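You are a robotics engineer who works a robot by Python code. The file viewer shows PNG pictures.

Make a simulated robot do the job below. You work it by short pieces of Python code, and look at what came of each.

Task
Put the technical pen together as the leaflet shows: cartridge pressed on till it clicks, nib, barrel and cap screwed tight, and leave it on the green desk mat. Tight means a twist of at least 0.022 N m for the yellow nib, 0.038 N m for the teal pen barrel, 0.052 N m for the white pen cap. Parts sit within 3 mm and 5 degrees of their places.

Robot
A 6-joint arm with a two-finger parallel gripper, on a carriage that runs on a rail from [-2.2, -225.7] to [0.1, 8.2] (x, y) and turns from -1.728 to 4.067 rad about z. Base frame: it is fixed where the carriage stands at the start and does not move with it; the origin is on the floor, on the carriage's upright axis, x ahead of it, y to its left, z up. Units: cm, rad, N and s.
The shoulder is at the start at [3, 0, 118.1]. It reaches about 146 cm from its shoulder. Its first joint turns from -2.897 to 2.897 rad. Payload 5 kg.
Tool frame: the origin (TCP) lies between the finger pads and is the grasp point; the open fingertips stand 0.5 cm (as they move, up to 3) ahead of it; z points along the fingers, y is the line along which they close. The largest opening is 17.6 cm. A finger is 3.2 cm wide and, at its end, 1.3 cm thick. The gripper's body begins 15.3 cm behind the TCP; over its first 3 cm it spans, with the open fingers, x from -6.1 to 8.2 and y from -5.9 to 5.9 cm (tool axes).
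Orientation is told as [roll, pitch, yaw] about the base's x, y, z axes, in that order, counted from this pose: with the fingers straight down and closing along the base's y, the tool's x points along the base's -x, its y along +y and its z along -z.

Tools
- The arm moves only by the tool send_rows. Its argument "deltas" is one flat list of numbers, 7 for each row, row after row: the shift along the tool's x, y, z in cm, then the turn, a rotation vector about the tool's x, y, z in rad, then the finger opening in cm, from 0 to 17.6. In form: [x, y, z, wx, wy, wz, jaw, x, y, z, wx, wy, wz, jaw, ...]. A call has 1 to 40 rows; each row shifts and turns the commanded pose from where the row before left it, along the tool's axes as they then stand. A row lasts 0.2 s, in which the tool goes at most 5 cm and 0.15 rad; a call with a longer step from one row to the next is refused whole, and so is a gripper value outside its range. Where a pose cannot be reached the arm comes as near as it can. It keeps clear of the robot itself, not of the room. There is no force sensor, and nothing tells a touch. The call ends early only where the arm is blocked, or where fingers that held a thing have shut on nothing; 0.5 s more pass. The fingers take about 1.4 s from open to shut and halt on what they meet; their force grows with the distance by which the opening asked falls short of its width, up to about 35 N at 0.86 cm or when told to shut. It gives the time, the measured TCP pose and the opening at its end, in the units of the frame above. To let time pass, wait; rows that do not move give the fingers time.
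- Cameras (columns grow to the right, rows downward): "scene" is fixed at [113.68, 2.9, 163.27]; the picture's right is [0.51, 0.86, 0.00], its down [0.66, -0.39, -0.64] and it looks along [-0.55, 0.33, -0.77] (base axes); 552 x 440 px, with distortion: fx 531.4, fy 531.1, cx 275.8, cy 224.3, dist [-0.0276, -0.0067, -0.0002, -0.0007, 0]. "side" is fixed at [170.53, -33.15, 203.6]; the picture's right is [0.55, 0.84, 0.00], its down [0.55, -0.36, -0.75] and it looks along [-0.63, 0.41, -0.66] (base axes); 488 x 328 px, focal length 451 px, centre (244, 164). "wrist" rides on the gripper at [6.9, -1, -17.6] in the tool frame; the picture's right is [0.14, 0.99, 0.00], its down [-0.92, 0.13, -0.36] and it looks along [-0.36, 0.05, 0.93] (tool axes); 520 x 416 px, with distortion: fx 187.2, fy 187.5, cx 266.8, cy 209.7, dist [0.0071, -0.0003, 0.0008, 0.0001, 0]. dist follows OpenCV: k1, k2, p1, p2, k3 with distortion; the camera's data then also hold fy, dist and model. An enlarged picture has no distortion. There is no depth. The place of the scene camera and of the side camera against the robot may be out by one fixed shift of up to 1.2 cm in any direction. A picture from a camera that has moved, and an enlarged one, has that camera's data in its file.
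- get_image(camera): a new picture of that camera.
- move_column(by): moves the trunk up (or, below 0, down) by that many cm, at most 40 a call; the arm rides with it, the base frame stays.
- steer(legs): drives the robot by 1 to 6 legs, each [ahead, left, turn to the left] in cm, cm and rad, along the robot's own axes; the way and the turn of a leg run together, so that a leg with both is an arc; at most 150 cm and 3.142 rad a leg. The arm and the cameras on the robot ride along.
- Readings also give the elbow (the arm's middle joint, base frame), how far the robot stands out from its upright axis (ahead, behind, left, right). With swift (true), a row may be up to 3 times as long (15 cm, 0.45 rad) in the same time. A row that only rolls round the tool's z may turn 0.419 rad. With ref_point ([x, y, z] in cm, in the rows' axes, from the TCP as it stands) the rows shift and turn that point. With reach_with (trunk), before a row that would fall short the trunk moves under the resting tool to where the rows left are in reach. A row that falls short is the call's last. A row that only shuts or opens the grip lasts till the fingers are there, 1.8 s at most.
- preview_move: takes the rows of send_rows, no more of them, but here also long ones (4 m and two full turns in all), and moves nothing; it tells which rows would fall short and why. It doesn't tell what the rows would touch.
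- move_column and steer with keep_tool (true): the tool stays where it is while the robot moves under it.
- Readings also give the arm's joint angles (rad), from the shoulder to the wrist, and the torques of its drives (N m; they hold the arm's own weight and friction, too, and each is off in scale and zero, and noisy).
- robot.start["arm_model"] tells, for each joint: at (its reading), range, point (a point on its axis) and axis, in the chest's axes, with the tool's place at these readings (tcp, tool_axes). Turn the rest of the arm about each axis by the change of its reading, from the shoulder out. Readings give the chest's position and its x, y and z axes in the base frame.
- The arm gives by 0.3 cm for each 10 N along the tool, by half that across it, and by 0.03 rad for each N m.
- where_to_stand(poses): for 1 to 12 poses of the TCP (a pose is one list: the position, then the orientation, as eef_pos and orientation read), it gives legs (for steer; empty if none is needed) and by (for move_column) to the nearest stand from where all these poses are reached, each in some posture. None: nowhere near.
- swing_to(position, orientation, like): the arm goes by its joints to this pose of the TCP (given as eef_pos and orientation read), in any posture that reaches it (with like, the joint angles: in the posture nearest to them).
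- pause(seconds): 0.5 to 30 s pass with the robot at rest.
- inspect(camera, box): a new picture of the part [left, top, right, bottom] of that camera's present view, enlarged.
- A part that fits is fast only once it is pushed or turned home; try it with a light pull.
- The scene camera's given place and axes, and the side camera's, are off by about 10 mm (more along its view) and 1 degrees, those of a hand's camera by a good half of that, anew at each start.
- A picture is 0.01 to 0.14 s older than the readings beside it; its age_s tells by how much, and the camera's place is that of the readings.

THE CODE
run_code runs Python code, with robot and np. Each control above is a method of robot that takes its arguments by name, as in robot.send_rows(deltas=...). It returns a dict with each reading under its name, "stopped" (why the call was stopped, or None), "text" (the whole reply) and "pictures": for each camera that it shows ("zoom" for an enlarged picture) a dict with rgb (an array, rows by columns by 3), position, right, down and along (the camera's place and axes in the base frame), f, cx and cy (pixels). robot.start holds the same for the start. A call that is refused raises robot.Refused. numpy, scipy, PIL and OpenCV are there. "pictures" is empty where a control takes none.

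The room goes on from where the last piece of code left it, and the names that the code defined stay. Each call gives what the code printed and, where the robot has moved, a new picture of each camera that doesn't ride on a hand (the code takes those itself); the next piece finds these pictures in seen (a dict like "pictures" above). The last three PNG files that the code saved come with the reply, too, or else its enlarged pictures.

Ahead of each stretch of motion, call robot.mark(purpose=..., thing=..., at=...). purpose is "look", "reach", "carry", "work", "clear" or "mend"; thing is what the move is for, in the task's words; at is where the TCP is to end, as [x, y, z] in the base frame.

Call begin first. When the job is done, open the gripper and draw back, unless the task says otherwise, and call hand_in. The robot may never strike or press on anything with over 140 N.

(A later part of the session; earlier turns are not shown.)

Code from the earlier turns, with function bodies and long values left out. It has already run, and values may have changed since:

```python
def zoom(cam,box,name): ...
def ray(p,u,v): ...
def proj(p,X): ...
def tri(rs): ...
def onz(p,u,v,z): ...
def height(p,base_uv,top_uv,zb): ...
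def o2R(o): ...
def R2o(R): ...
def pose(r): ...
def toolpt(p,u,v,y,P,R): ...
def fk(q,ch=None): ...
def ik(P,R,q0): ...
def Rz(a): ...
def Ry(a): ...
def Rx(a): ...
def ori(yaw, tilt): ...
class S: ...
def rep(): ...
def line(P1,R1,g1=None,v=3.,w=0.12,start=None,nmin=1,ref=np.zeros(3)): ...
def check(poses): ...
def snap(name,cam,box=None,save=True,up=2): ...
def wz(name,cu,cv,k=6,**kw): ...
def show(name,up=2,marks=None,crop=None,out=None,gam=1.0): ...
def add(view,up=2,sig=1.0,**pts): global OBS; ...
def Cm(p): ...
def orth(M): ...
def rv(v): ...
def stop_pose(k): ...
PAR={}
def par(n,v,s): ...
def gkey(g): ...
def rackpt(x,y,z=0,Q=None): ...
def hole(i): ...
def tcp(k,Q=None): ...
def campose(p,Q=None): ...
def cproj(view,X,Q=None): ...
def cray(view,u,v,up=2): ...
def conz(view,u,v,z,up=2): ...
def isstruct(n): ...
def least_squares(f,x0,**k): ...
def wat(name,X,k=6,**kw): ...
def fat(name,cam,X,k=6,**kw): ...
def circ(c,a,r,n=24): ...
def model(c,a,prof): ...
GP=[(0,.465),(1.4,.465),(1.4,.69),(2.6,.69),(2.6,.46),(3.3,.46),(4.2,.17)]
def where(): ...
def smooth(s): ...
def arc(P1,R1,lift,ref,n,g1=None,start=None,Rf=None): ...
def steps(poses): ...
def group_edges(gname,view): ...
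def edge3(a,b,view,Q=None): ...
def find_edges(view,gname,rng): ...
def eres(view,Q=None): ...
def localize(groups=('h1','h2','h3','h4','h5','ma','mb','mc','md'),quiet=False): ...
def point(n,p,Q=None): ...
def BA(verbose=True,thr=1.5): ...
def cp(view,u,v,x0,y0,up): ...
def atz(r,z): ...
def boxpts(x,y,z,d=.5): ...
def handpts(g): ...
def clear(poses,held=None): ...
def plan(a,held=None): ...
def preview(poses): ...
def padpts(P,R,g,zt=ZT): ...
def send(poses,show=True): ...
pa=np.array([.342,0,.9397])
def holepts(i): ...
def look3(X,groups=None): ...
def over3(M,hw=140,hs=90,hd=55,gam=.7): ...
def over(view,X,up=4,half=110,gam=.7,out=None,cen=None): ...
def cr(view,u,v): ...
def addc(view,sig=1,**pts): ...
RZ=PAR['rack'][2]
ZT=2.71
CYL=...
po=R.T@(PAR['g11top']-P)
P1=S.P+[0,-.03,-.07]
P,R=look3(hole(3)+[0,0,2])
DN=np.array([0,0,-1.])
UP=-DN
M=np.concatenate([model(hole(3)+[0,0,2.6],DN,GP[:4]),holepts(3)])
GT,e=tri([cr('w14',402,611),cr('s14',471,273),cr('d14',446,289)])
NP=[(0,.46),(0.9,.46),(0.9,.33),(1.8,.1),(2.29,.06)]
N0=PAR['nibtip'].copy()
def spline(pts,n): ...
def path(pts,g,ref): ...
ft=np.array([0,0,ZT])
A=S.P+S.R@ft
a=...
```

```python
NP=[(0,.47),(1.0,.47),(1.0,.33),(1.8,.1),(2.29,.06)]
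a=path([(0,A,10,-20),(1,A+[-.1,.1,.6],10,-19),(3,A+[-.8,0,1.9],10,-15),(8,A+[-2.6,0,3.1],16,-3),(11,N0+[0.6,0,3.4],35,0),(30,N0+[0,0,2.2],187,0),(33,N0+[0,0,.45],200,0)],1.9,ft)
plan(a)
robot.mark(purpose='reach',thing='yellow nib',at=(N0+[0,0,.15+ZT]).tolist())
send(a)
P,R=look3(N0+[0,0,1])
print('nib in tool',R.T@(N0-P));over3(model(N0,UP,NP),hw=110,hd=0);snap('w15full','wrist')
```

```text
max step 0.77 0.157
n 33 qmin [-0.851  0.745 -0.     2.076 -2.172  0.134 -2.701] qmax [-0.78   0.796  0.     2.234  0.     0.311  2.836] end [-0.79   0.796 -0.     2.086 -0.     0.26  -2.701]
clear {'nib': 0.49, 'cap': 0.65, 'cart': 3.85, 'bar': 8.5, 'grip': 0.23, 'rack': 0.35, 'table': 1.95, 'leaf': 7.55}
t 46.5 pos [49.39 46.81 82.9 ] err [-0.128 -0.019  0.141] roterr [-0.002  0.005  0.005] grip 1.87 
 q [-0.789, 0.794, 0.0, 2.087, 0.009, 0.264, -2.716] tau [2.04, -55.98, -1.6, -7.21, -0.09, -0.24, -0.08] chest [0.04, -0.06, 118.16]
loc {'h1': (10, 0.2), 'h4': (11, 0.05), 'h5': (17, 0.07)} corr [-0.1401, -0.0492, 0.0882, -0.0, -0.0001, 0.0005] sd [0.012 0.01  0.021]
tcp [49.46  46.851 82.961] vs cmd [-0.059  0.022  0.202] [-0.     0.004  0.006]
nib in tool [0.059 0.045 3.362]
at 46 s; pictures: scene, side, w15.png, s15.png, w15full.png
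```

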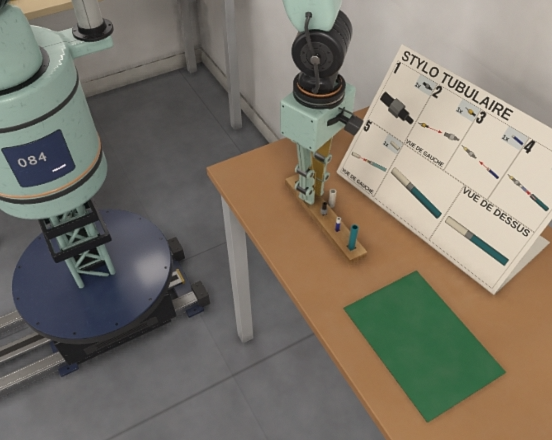

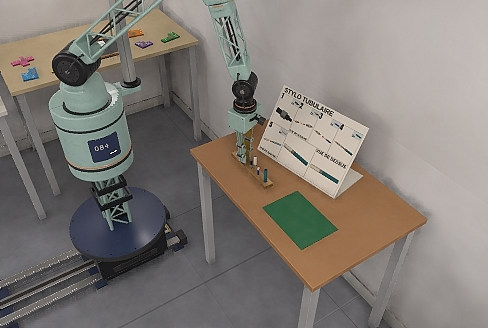

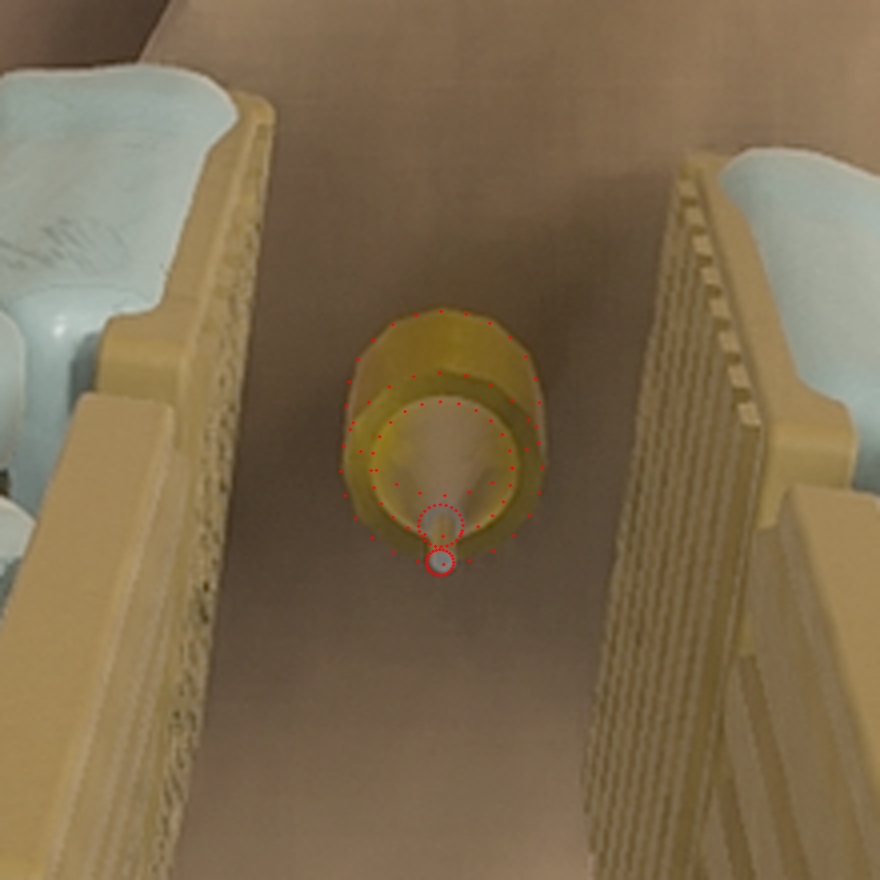

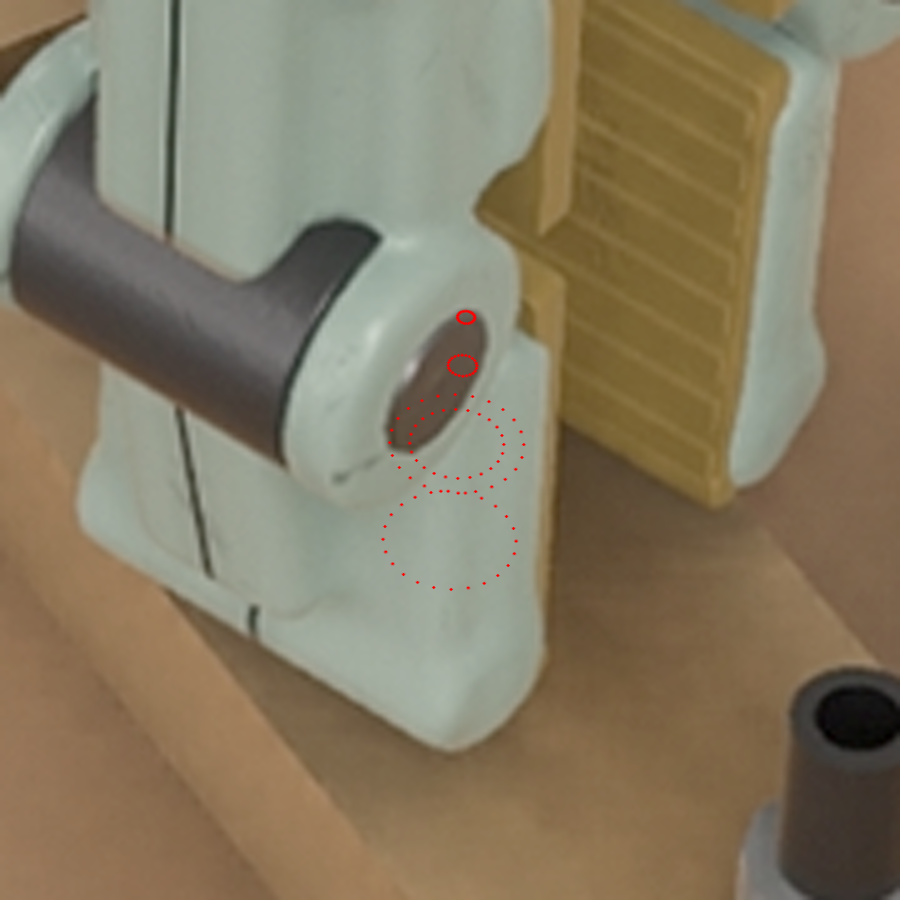

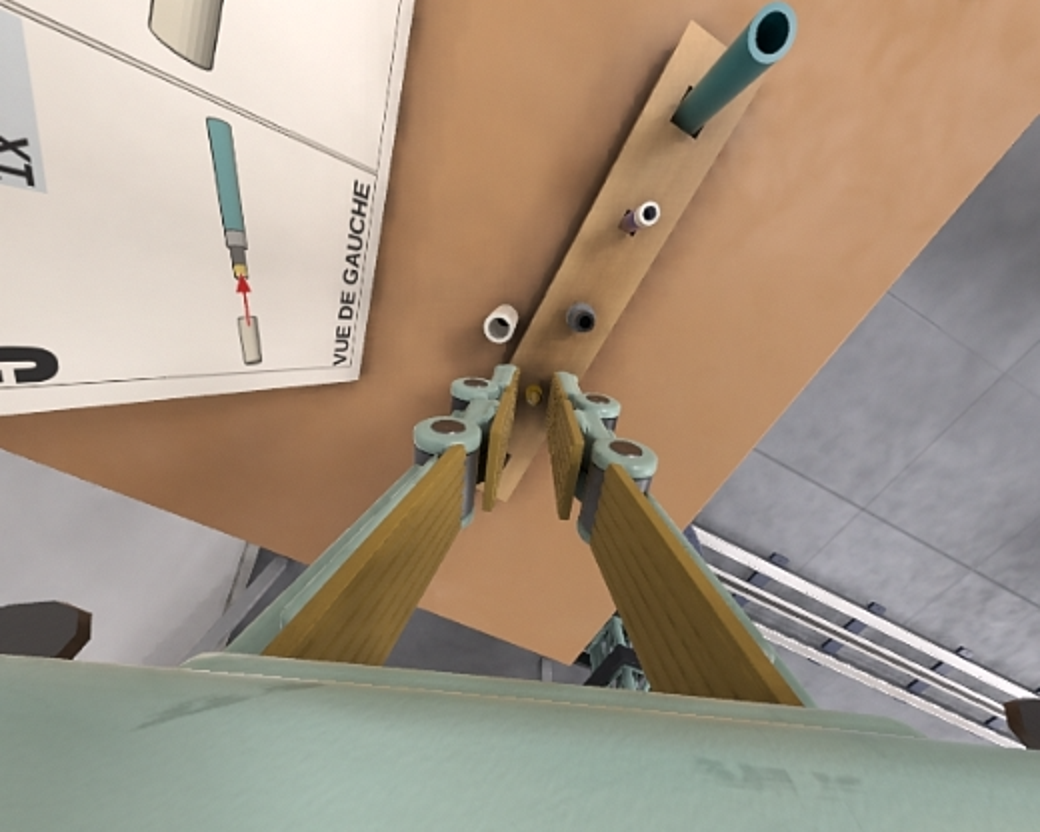

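```python
P1=S.P+(N0-(P+R@np.array([0,0,2.83])))
send([(P1,S.R,1.5),(P1,S.R,1.5),(P1,S.R,0.4)])
P,R=look3(N0+[0,0,1])
no=R.T@(N0-P);na=R.T@UP;print('nib in tool',no,na);over3(model(N0,UP,NP),hw=90,hd=0)
```

```text
t 47.5 pos [49.6  46.82 82.41] err [0.013 0.013 0.183] roterr [-0.001  0.002 -0.003] grip 0.89 
 q [-0.787, 0.803, 0.0, 2.086, 0.003, 0.255, -2.702] tau [1.47, -58.01, -1.64, -7.71, -0.08, -0.37, -0.13] chest [0.04, -0.05, 118.16]
loc {'h1': (5, 0.46), 'h4': (10, 0.35), 'h5': (17, 0.02)} corr [-0.1523, -0.0051, 0.0366, 0.0, -0.0004, -0.0001] sd [0.015 0.013 0.05 ]
tcp [49.576 46.81  82.42 ] vs cmd [-0.011  0.003  0.193] [-0.002  0.001 -0.002]
nib in tool [-0.044 -0.041  2.821] [-0.001  0.001 -1.   ]
at 48 s; pictures: scene, side, w16.png, s16.png
```

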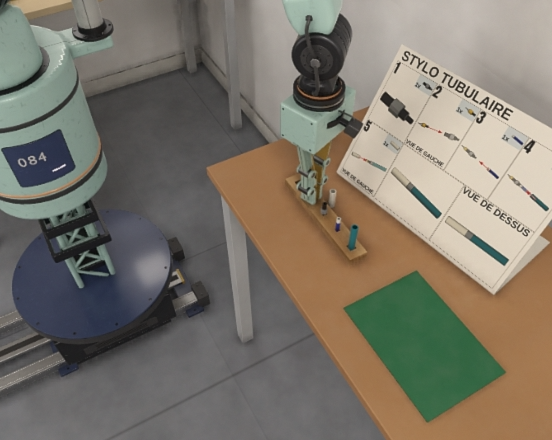

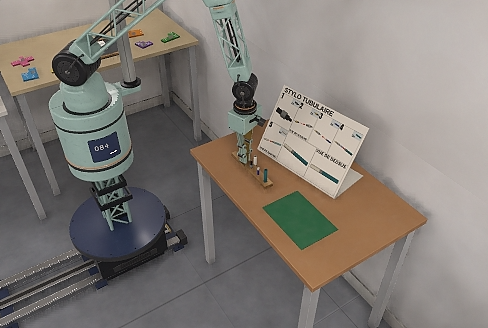

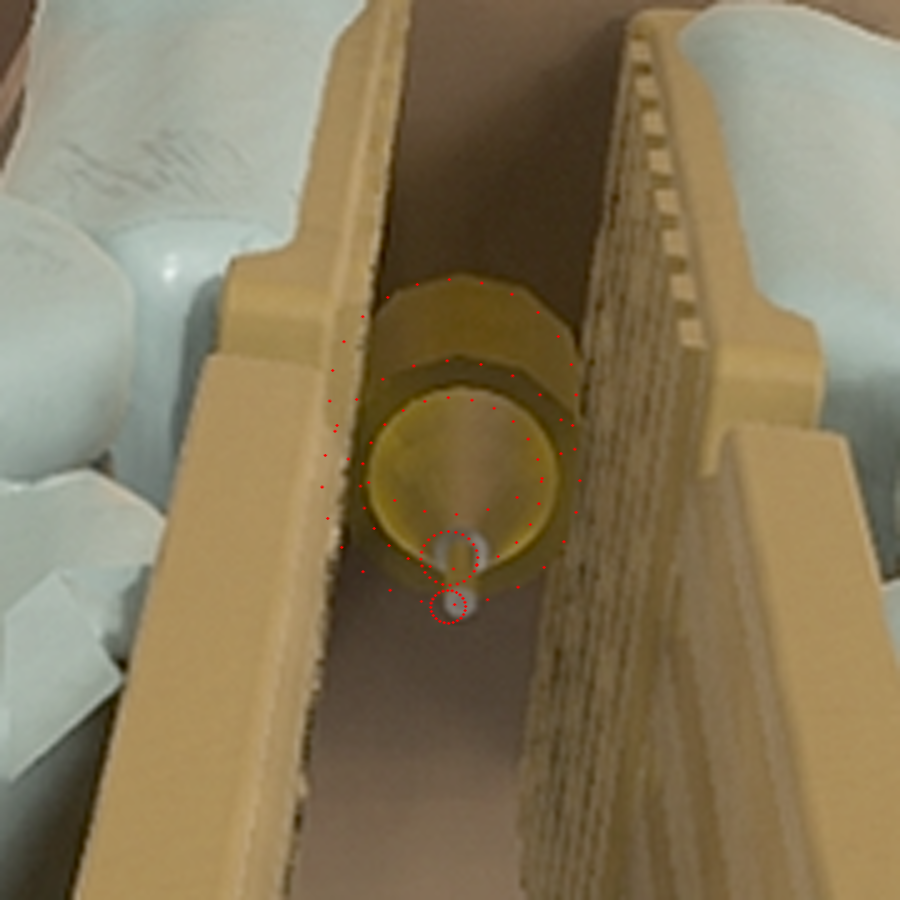

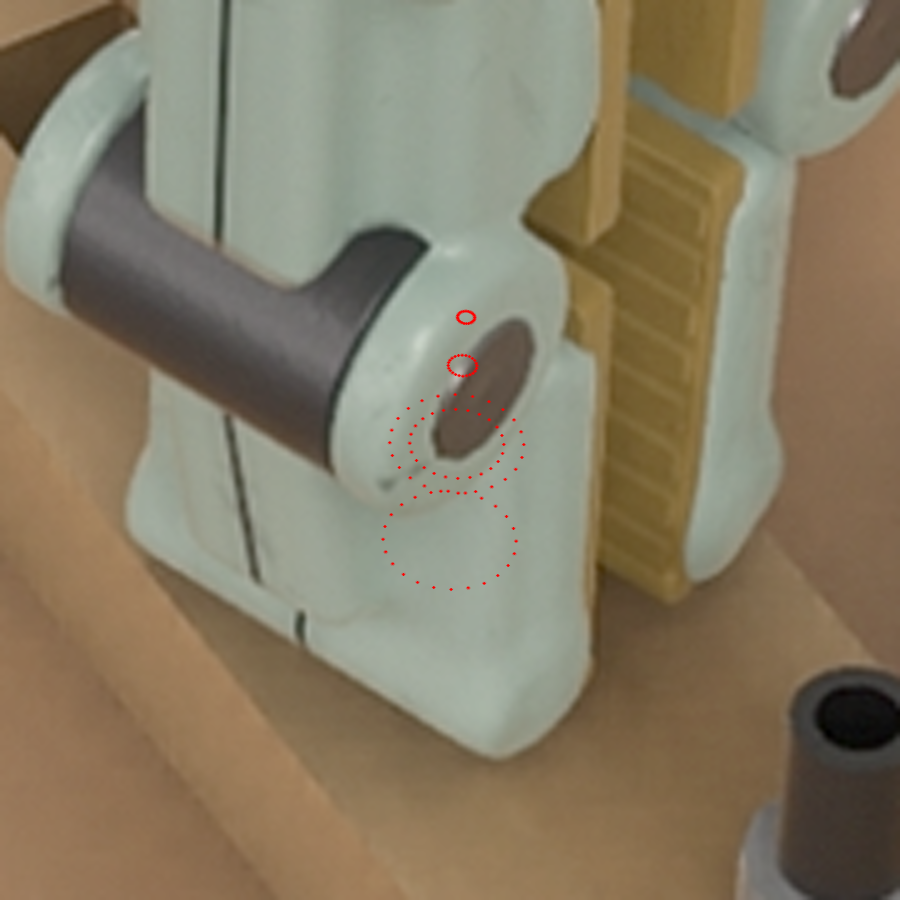

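```python
no=np.array([-.025,0,2.82]);na=np.array([0,0,-1.])
OFF=np.array([-.03,.01,.2])
P1=GT+[0,0,1.3]-S.R@no-OFF
a=[(S.P+[0,0,.4],S.R,S.g),(S.P+[0,0,1.2],S.R,S.g)]
a+=arc(P1,S.R,(5,1.2),no,9,start=a[-1])
CYL.pop('nib');plan(a,model(no,na,[(-1,.27),(0,.47)]))
robot.mark(purpose='carry',thing='yellow nib',at=(GT+[0,0,3.1]).tolist())
send(a)
ALL=('h1','h2','h4','h5','ma','mb','mc','md')
P,R=look3(GT,ALL)
print('nib-bore',P+R@no-GT)
def gm(top): return model(top,DN,[(0,.465),(0,.3),(1.4,.69)])
over3(np.concatenate([model(P+R@no,R@na,[(-.95,.25)]+NP[:2]+NP[-1:]),gm(GT)]),hw=90)
```

```text
max step 1.17 0
n 11 qmin [-0.789  0.74  -0.     2.003 -0.     0.258 -2.753] qmax [-0.737  0.799  0.     2.086  0.     0.378 -2.702] end [-0.737  0.764  0.     2.003 -0.     0.375 -2.753]
clear {'cap': 1.24, 'cart': 2.74, 'bar': 6.95, 'grip': 0.1, 'rack': 0.0, 'table': 0.81, 'leaf': 7.94}
t 50.2 pos [54.44 46.62 86.58] err [-0.129 -0.126  0.065] roterr [-0.001  0.002 -0.003] grip 0.89 
 q [-0.737, 0.763, 0.0, 2.004, 0.003, 0.377, -2.756] tau [0.88, -58.3, -1.42, -10.01, -0.28, -0.35, 0.2] chest [0.05, -0.06, 118.16]
loc {'h2': (5, 1.61), 'h4': (14, 0.13), 'h5': (16, 0.13), 'ma': (8, 0.05)} corr [-0.1073, -0.0173, -0.0004, -0.0001, -0.0, -0.0009] sd [0.014 0.015 0.044]
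tcp [54.528 46.732 86.651] vs cmd [-0.041 -0.014  0.136] [ 0.001  0.004 -0.004]
nib-bore [-0.022 -0.022  1.237]
at 50 s; pictures: scene, side, w17.png, s17.png, d17.png
```

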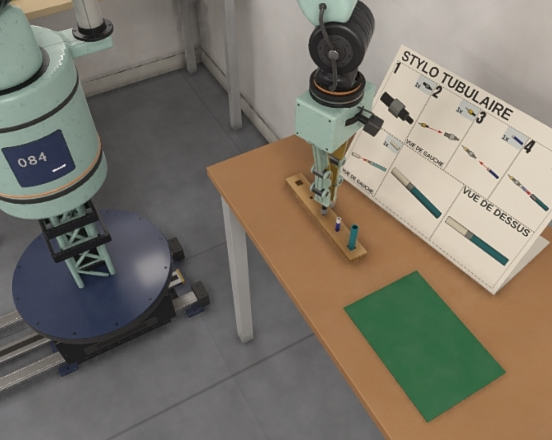

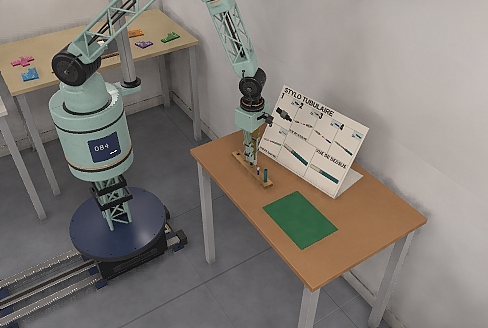

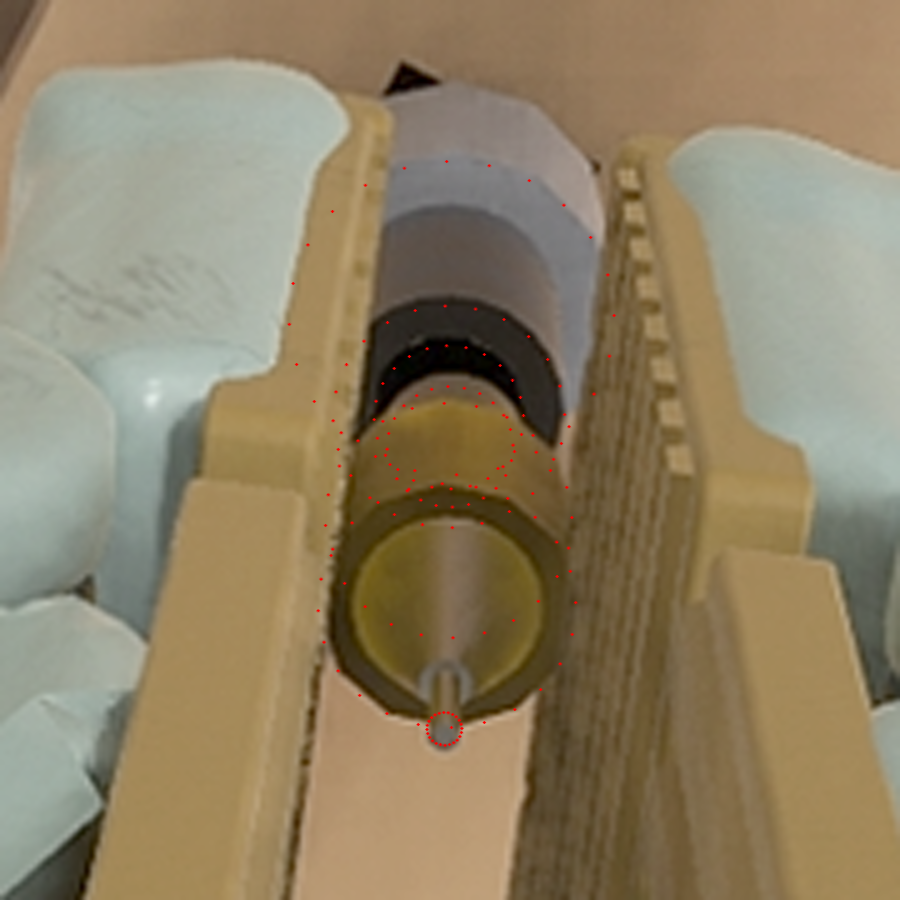

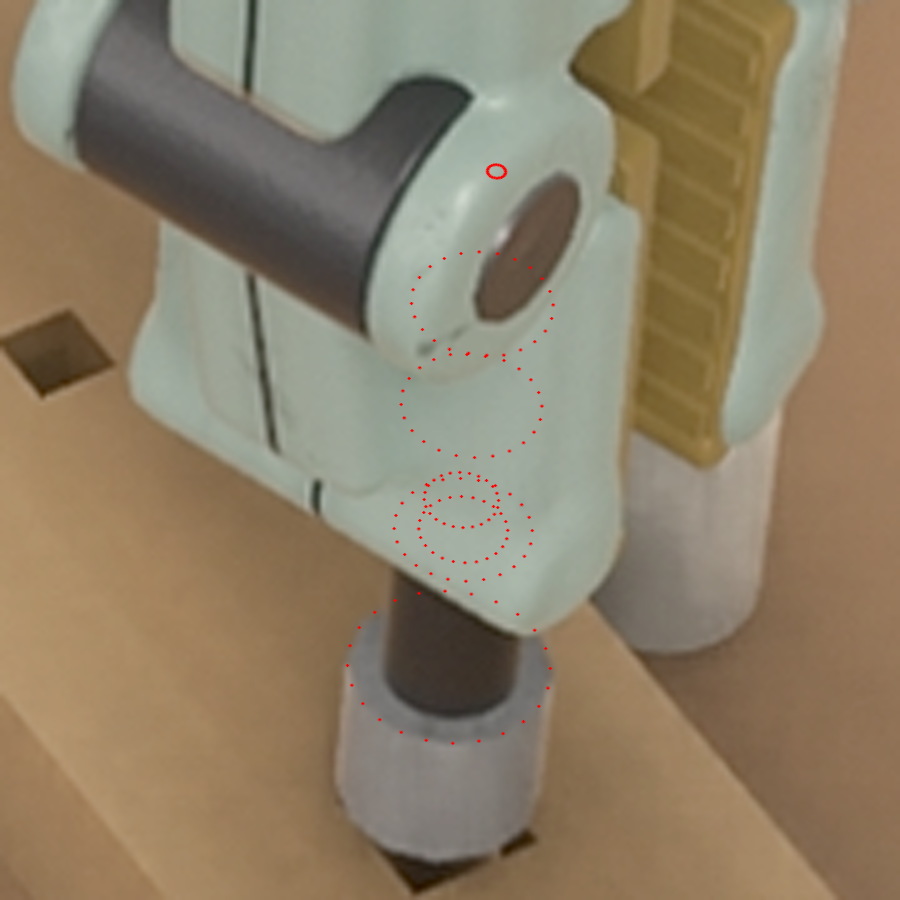

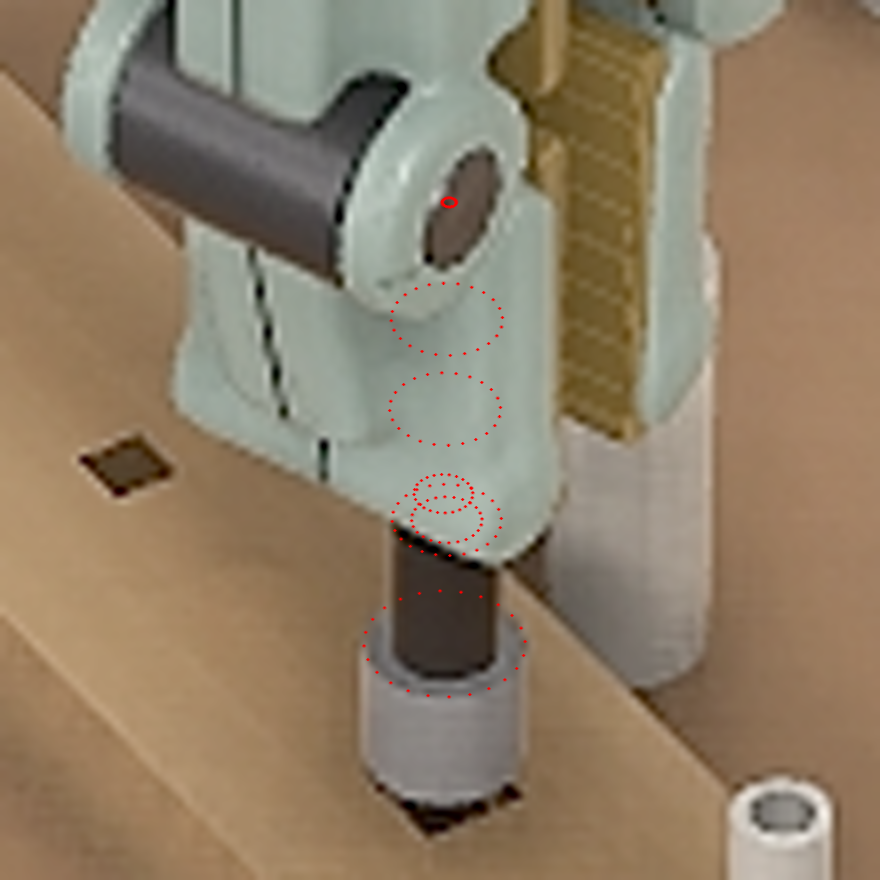

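```python
PAR['holes'][1]=0.61
P1=S.P+[.02,.02,-.75]
send(line(P1,S.R,v=.2))
P,R=look3(GT,ALL)
print('nib-bore',P+R@no-GT)
over3(np.concatenate([model(P+R@no,R@na,NP[:2]+NP[-1:]),gm(GT)]),hw=90,hd=0)
```

```text
t 51.3 pos [54.45 46.84 85.78] err [-0.139  0.074  0.015] roterr [-0.001  0.004 -0.003] grip 0.89 
 q [-0.737, 0.773, 0.0, 2.002, 0.003, 0.368, -2.754] tau [1.59, -59.13, -1.48, -10.49, 0.07, -0.26, 0.13] chest [0.05, -0.05, 118.15]
loc {'h2': (5, 1.62), 'h4': (14, 0.08), 'h5': (16, 0.12), 'ma': (10, 0.1)} corr [0.0359, 0.0216, 0.0262, 0.0002, -0.0002, 0.0019] sd [0.012 0.014 0.041]
tcp [54.608 46.816 85.954] vs cmd [0.019 0.05  0.189] [-0.001  0.004 -0.003]
nib-bore [0.059 0.057 0.539]
at 51 s; pictures: scene, side, w18.png, s18.png
```

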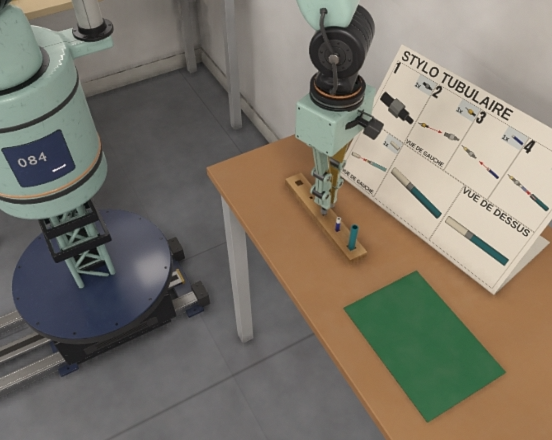

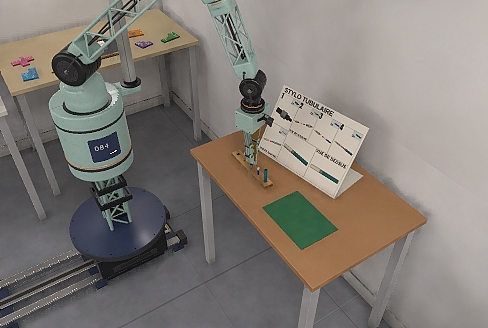

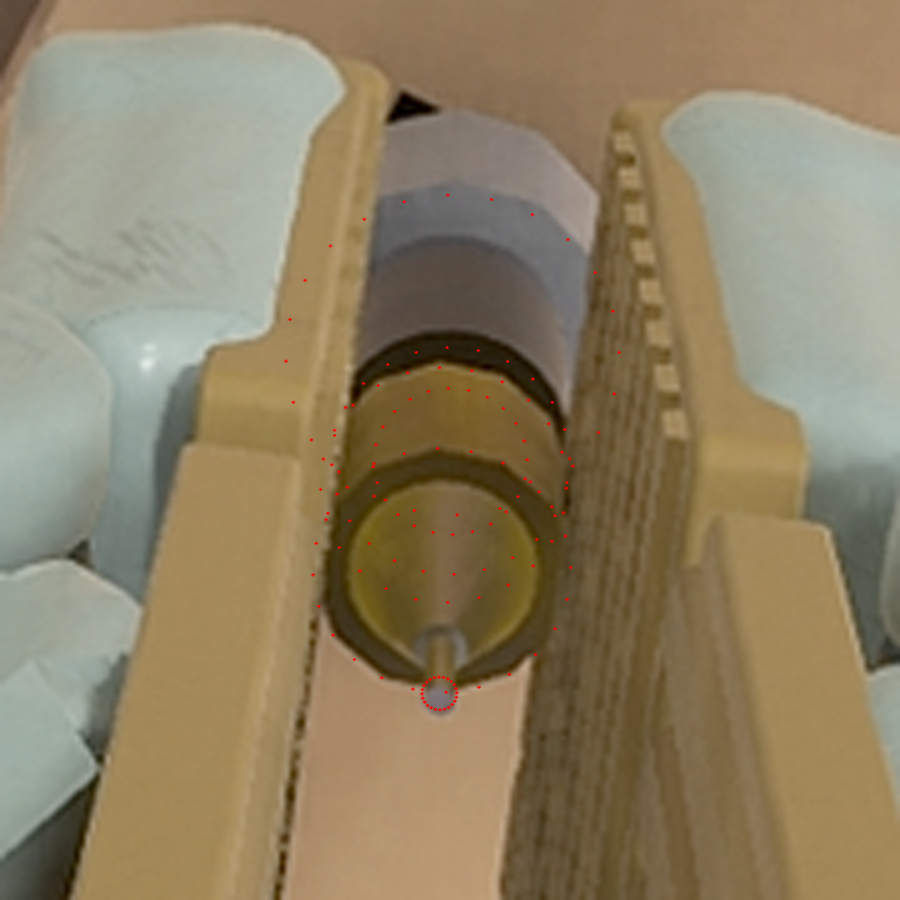

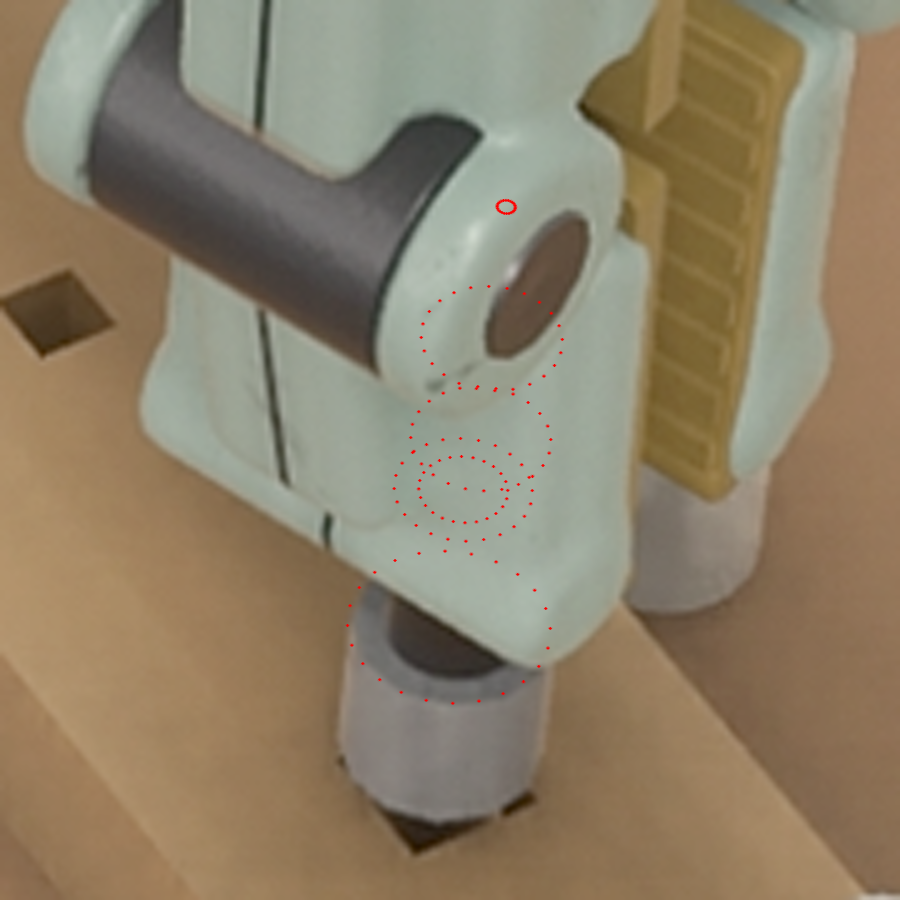

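```python
robot.mark(purpose='work',thing='yellow nib',at=(GT+[0,0,2.82]).tolist())
P1=S.P+[-.03,-.03,-.6]
send(line(P1,S.R,v=.2))
def nibcheck(hd=0):
    P,R=look3(GT,ALL)
    print('nib-bore',P+R@no-GT)
    over3(np.concatenate([model(P+R@no,R@na,NP[-1:]),gm(GT)[48:]]),hw=75,hs=60,hd=hd);return P,R
P,R=nibcheck()
```

```text
t 52.2 pos [54.47 46.72 85.53] err [-0.089 -0.016  0.365] roterr [-0.001  0.002 -0.003] grip 0.89 
 q [-0.737, 0.778, 0.0, 2.004, 0.003, 0.363, -2.754] tau [1.5, -50.69, -2.75, -7.92, -0.18, -0.37, 0.04] chest [0.02, -0.08, 118.17]
loc {'h2': (5, 1.14), 'h4': (14, 0.22), 'h5': (14, 0.23), 'ma': (12, 0.09)} corr [-0.0176, -0.0375, 0.0668, 0.0002, -0.0002, -0.0001] sd [0.011 0.014 0.043]
tcp [54.563 46.792 85.672] vs cmd [0.004 0.056 0.507] [ 0.     0.002 -0.003]
nib-bore [0.017 0.037 0.257]
at 52 s; pictures: scene, side, w19.png, s19.png
```

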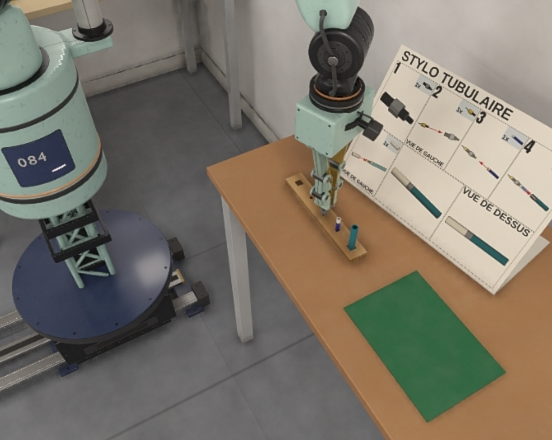

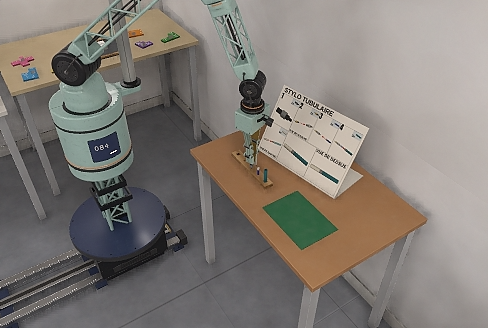

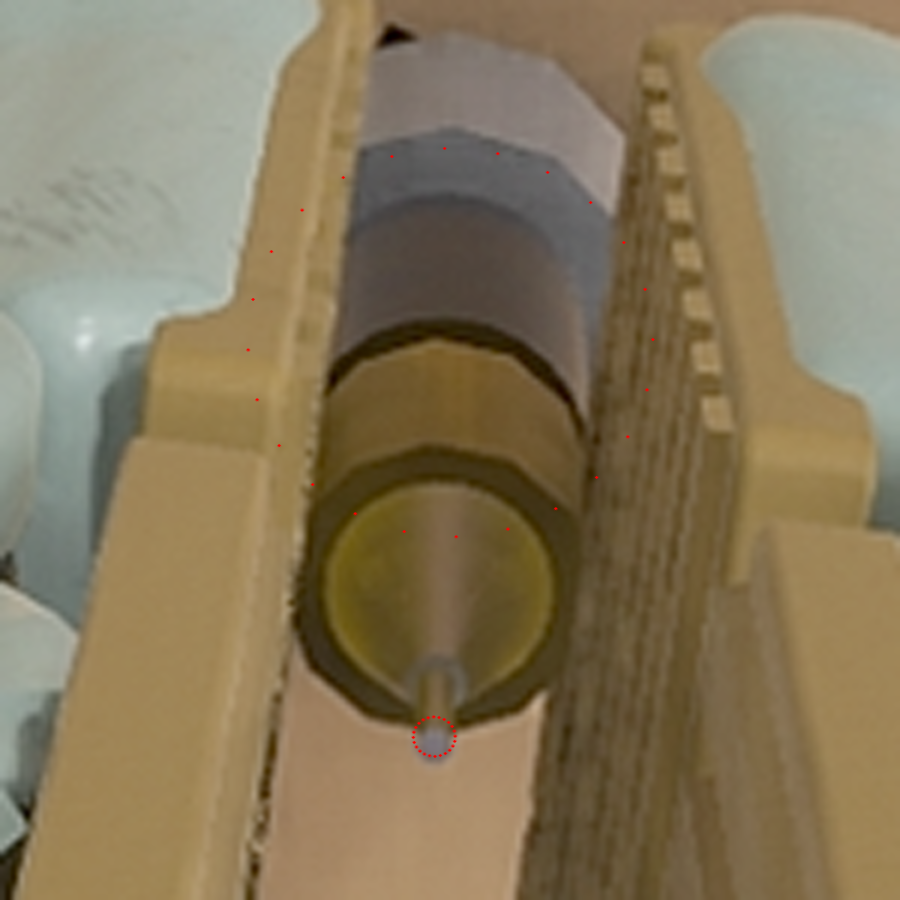

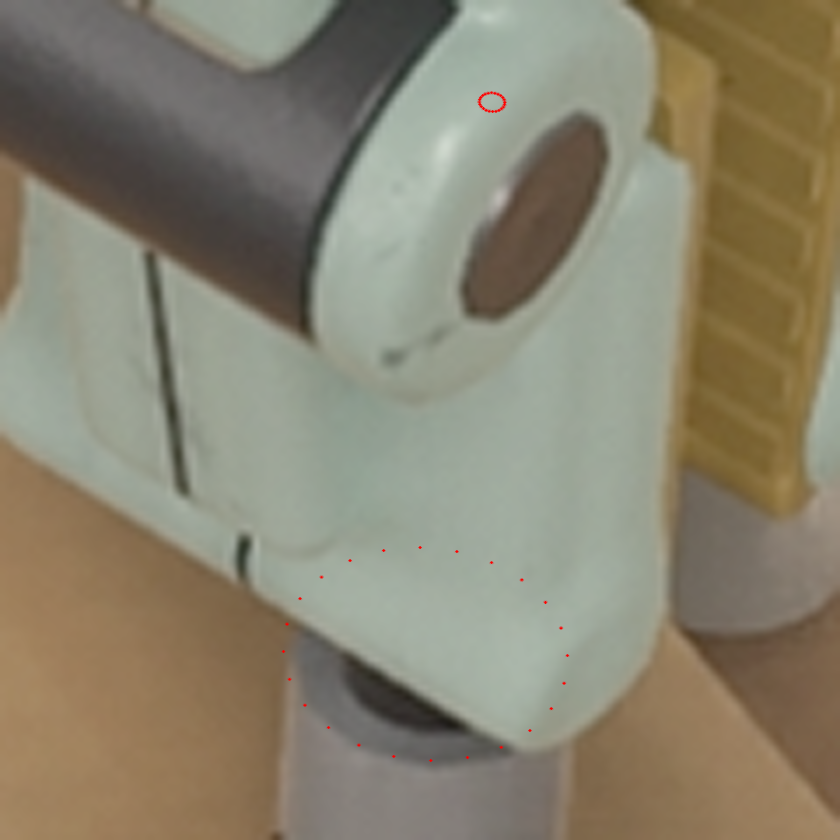

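```python
def turn(deg,dz=0,n=None,g=None,dxy=(0,0)):
    n=n or int(np.ceil(abs(np.radians(deg))/(.14 if (dz or any(dxy)) else .3)));g=S.g if g is None else g
    return [(S.P+np.array([dxy[0],dxy[1],dz])*i/n,S.R@Rz(deg*i/n),g) for i in range(1,n+1)]
send(turn(45))
P,R=nibcheck(hd=40)
```

```text
t 53.2 pos [54.47 46.76 85.53] err [-0.089  0.024  0.365] roterr [ 0.003  0.003 -0.   ] grip 0.89 
 q [-0.737, 0.777, 0.0, 2.004, 0.009, 0.36, -1.979] tau [2.58, -54.23, -2.19, -8.8, -0.23, -0.28, 0.11] chest [0.03, -0.07, 118.15]
loc {'h1': (9, 0.11), 'h4': (12, 0.12), 'h5': (12, 0.24), 'mb': (6, 0.41)} corr [0.0588, 0.0942, -0.0264, -0.0005, 0.0, 0.0013] sd [0.012 0.014 0.044]
tcp [54.574 46.828 85.65 ] vs cmd [0.015 0.092 0.485] [0.003 0.003 0.002]
nib-bore [0.027 0.099 0.235]
at 53 s; pictures: scene, side, w20.png, s20.png, d20.png
```

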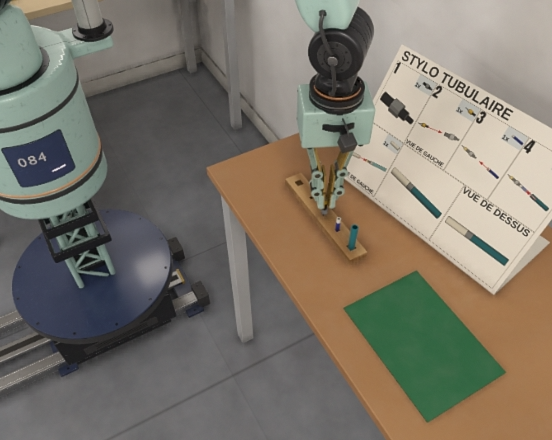

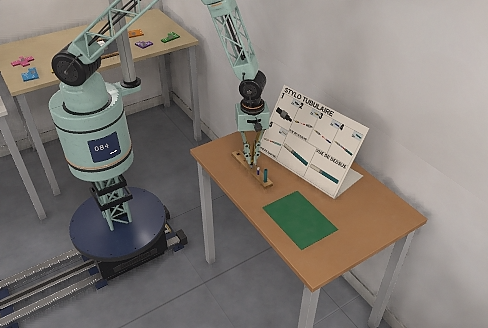

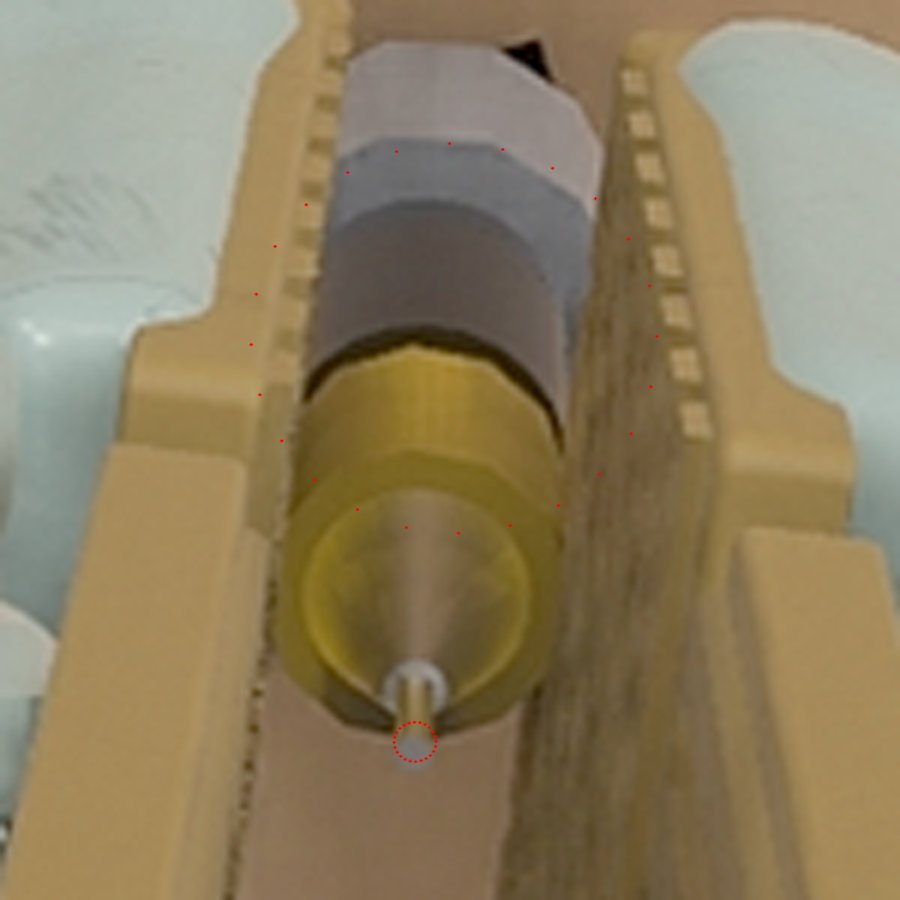

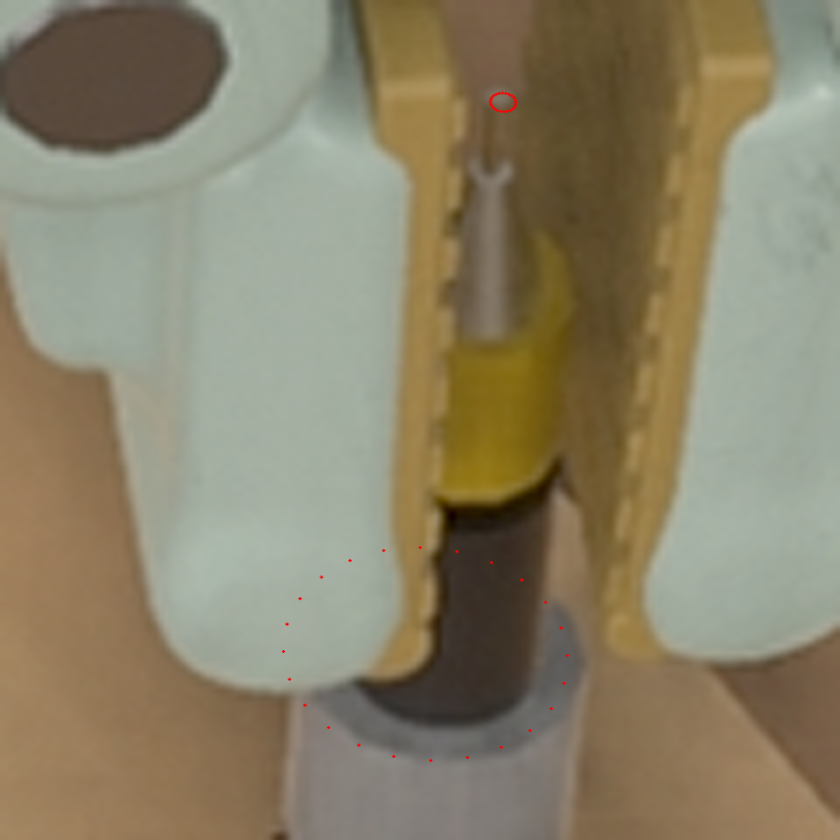

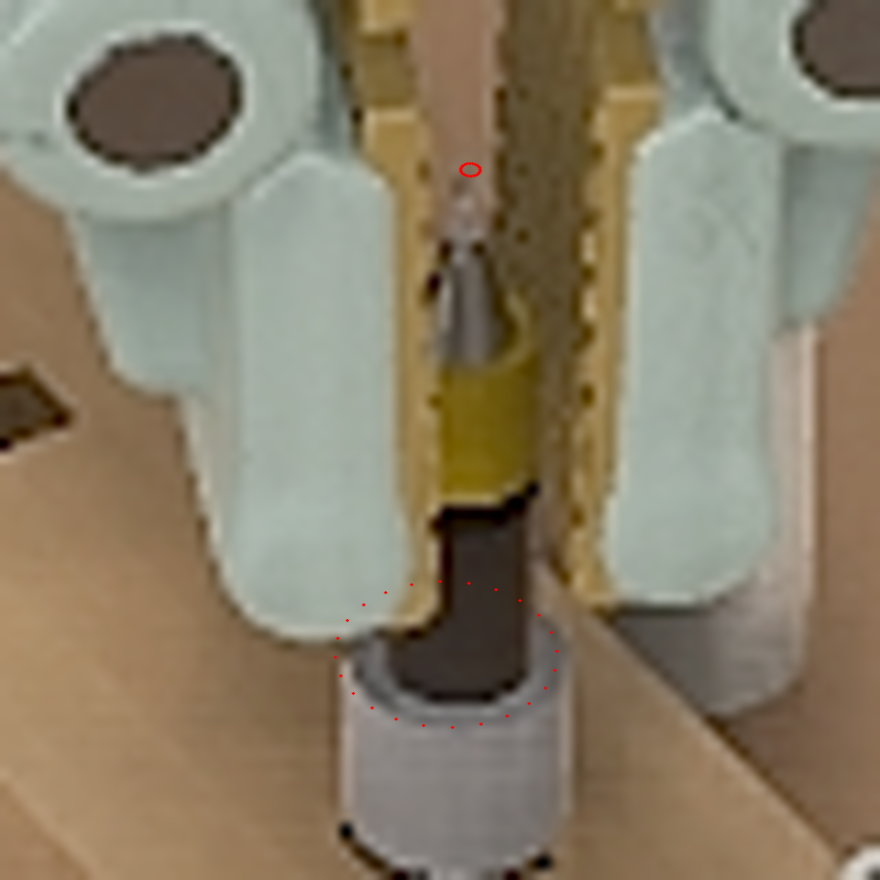

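```python
a=turn(7,dxy=(0,-.05),dz=-.02);S0=(S.P,S.R);S.P,S.R=a[-1][:2];a+=turn(188);S.P,S.R=S0
send(a)
P,R=nibcheck(hd=40)
```

```text
t 56.0 pos [54.48 46.78 85.55] err [-0.079  0.094  0.405] roterr [ 0.001 -0.003  0.   ] grip 0.89 
 q [-0.737, 0.777, 0.0, 2.007, -0.002, 0.354, 1.436] tau [1.0, -53.23, -2.84, -8.32, -0.4, -0.32, 0.09] chest [0.04, -0.07, 118.15]
loc {'h1': (36, 0.04), 'h2': (36, 0.53), 'ma': (17, 0.02), 'mb': (20, 0.09), 'mc': (16, 0.01)} corr [-0.0215, 0.0969, 0.0137, -0.0002, 0.0003, -0.0007] sd [0.008 0.011 0.019]
tcp [54.528 46.789 85.566] vs cmd [-0.032  0.103  0.422] [ 0.003 -0.004  0.001]
nib-bore [0.041 0.033 0.152]
at 56 s; pictures: scene, side, w21.png, s21.png, d21.png
```

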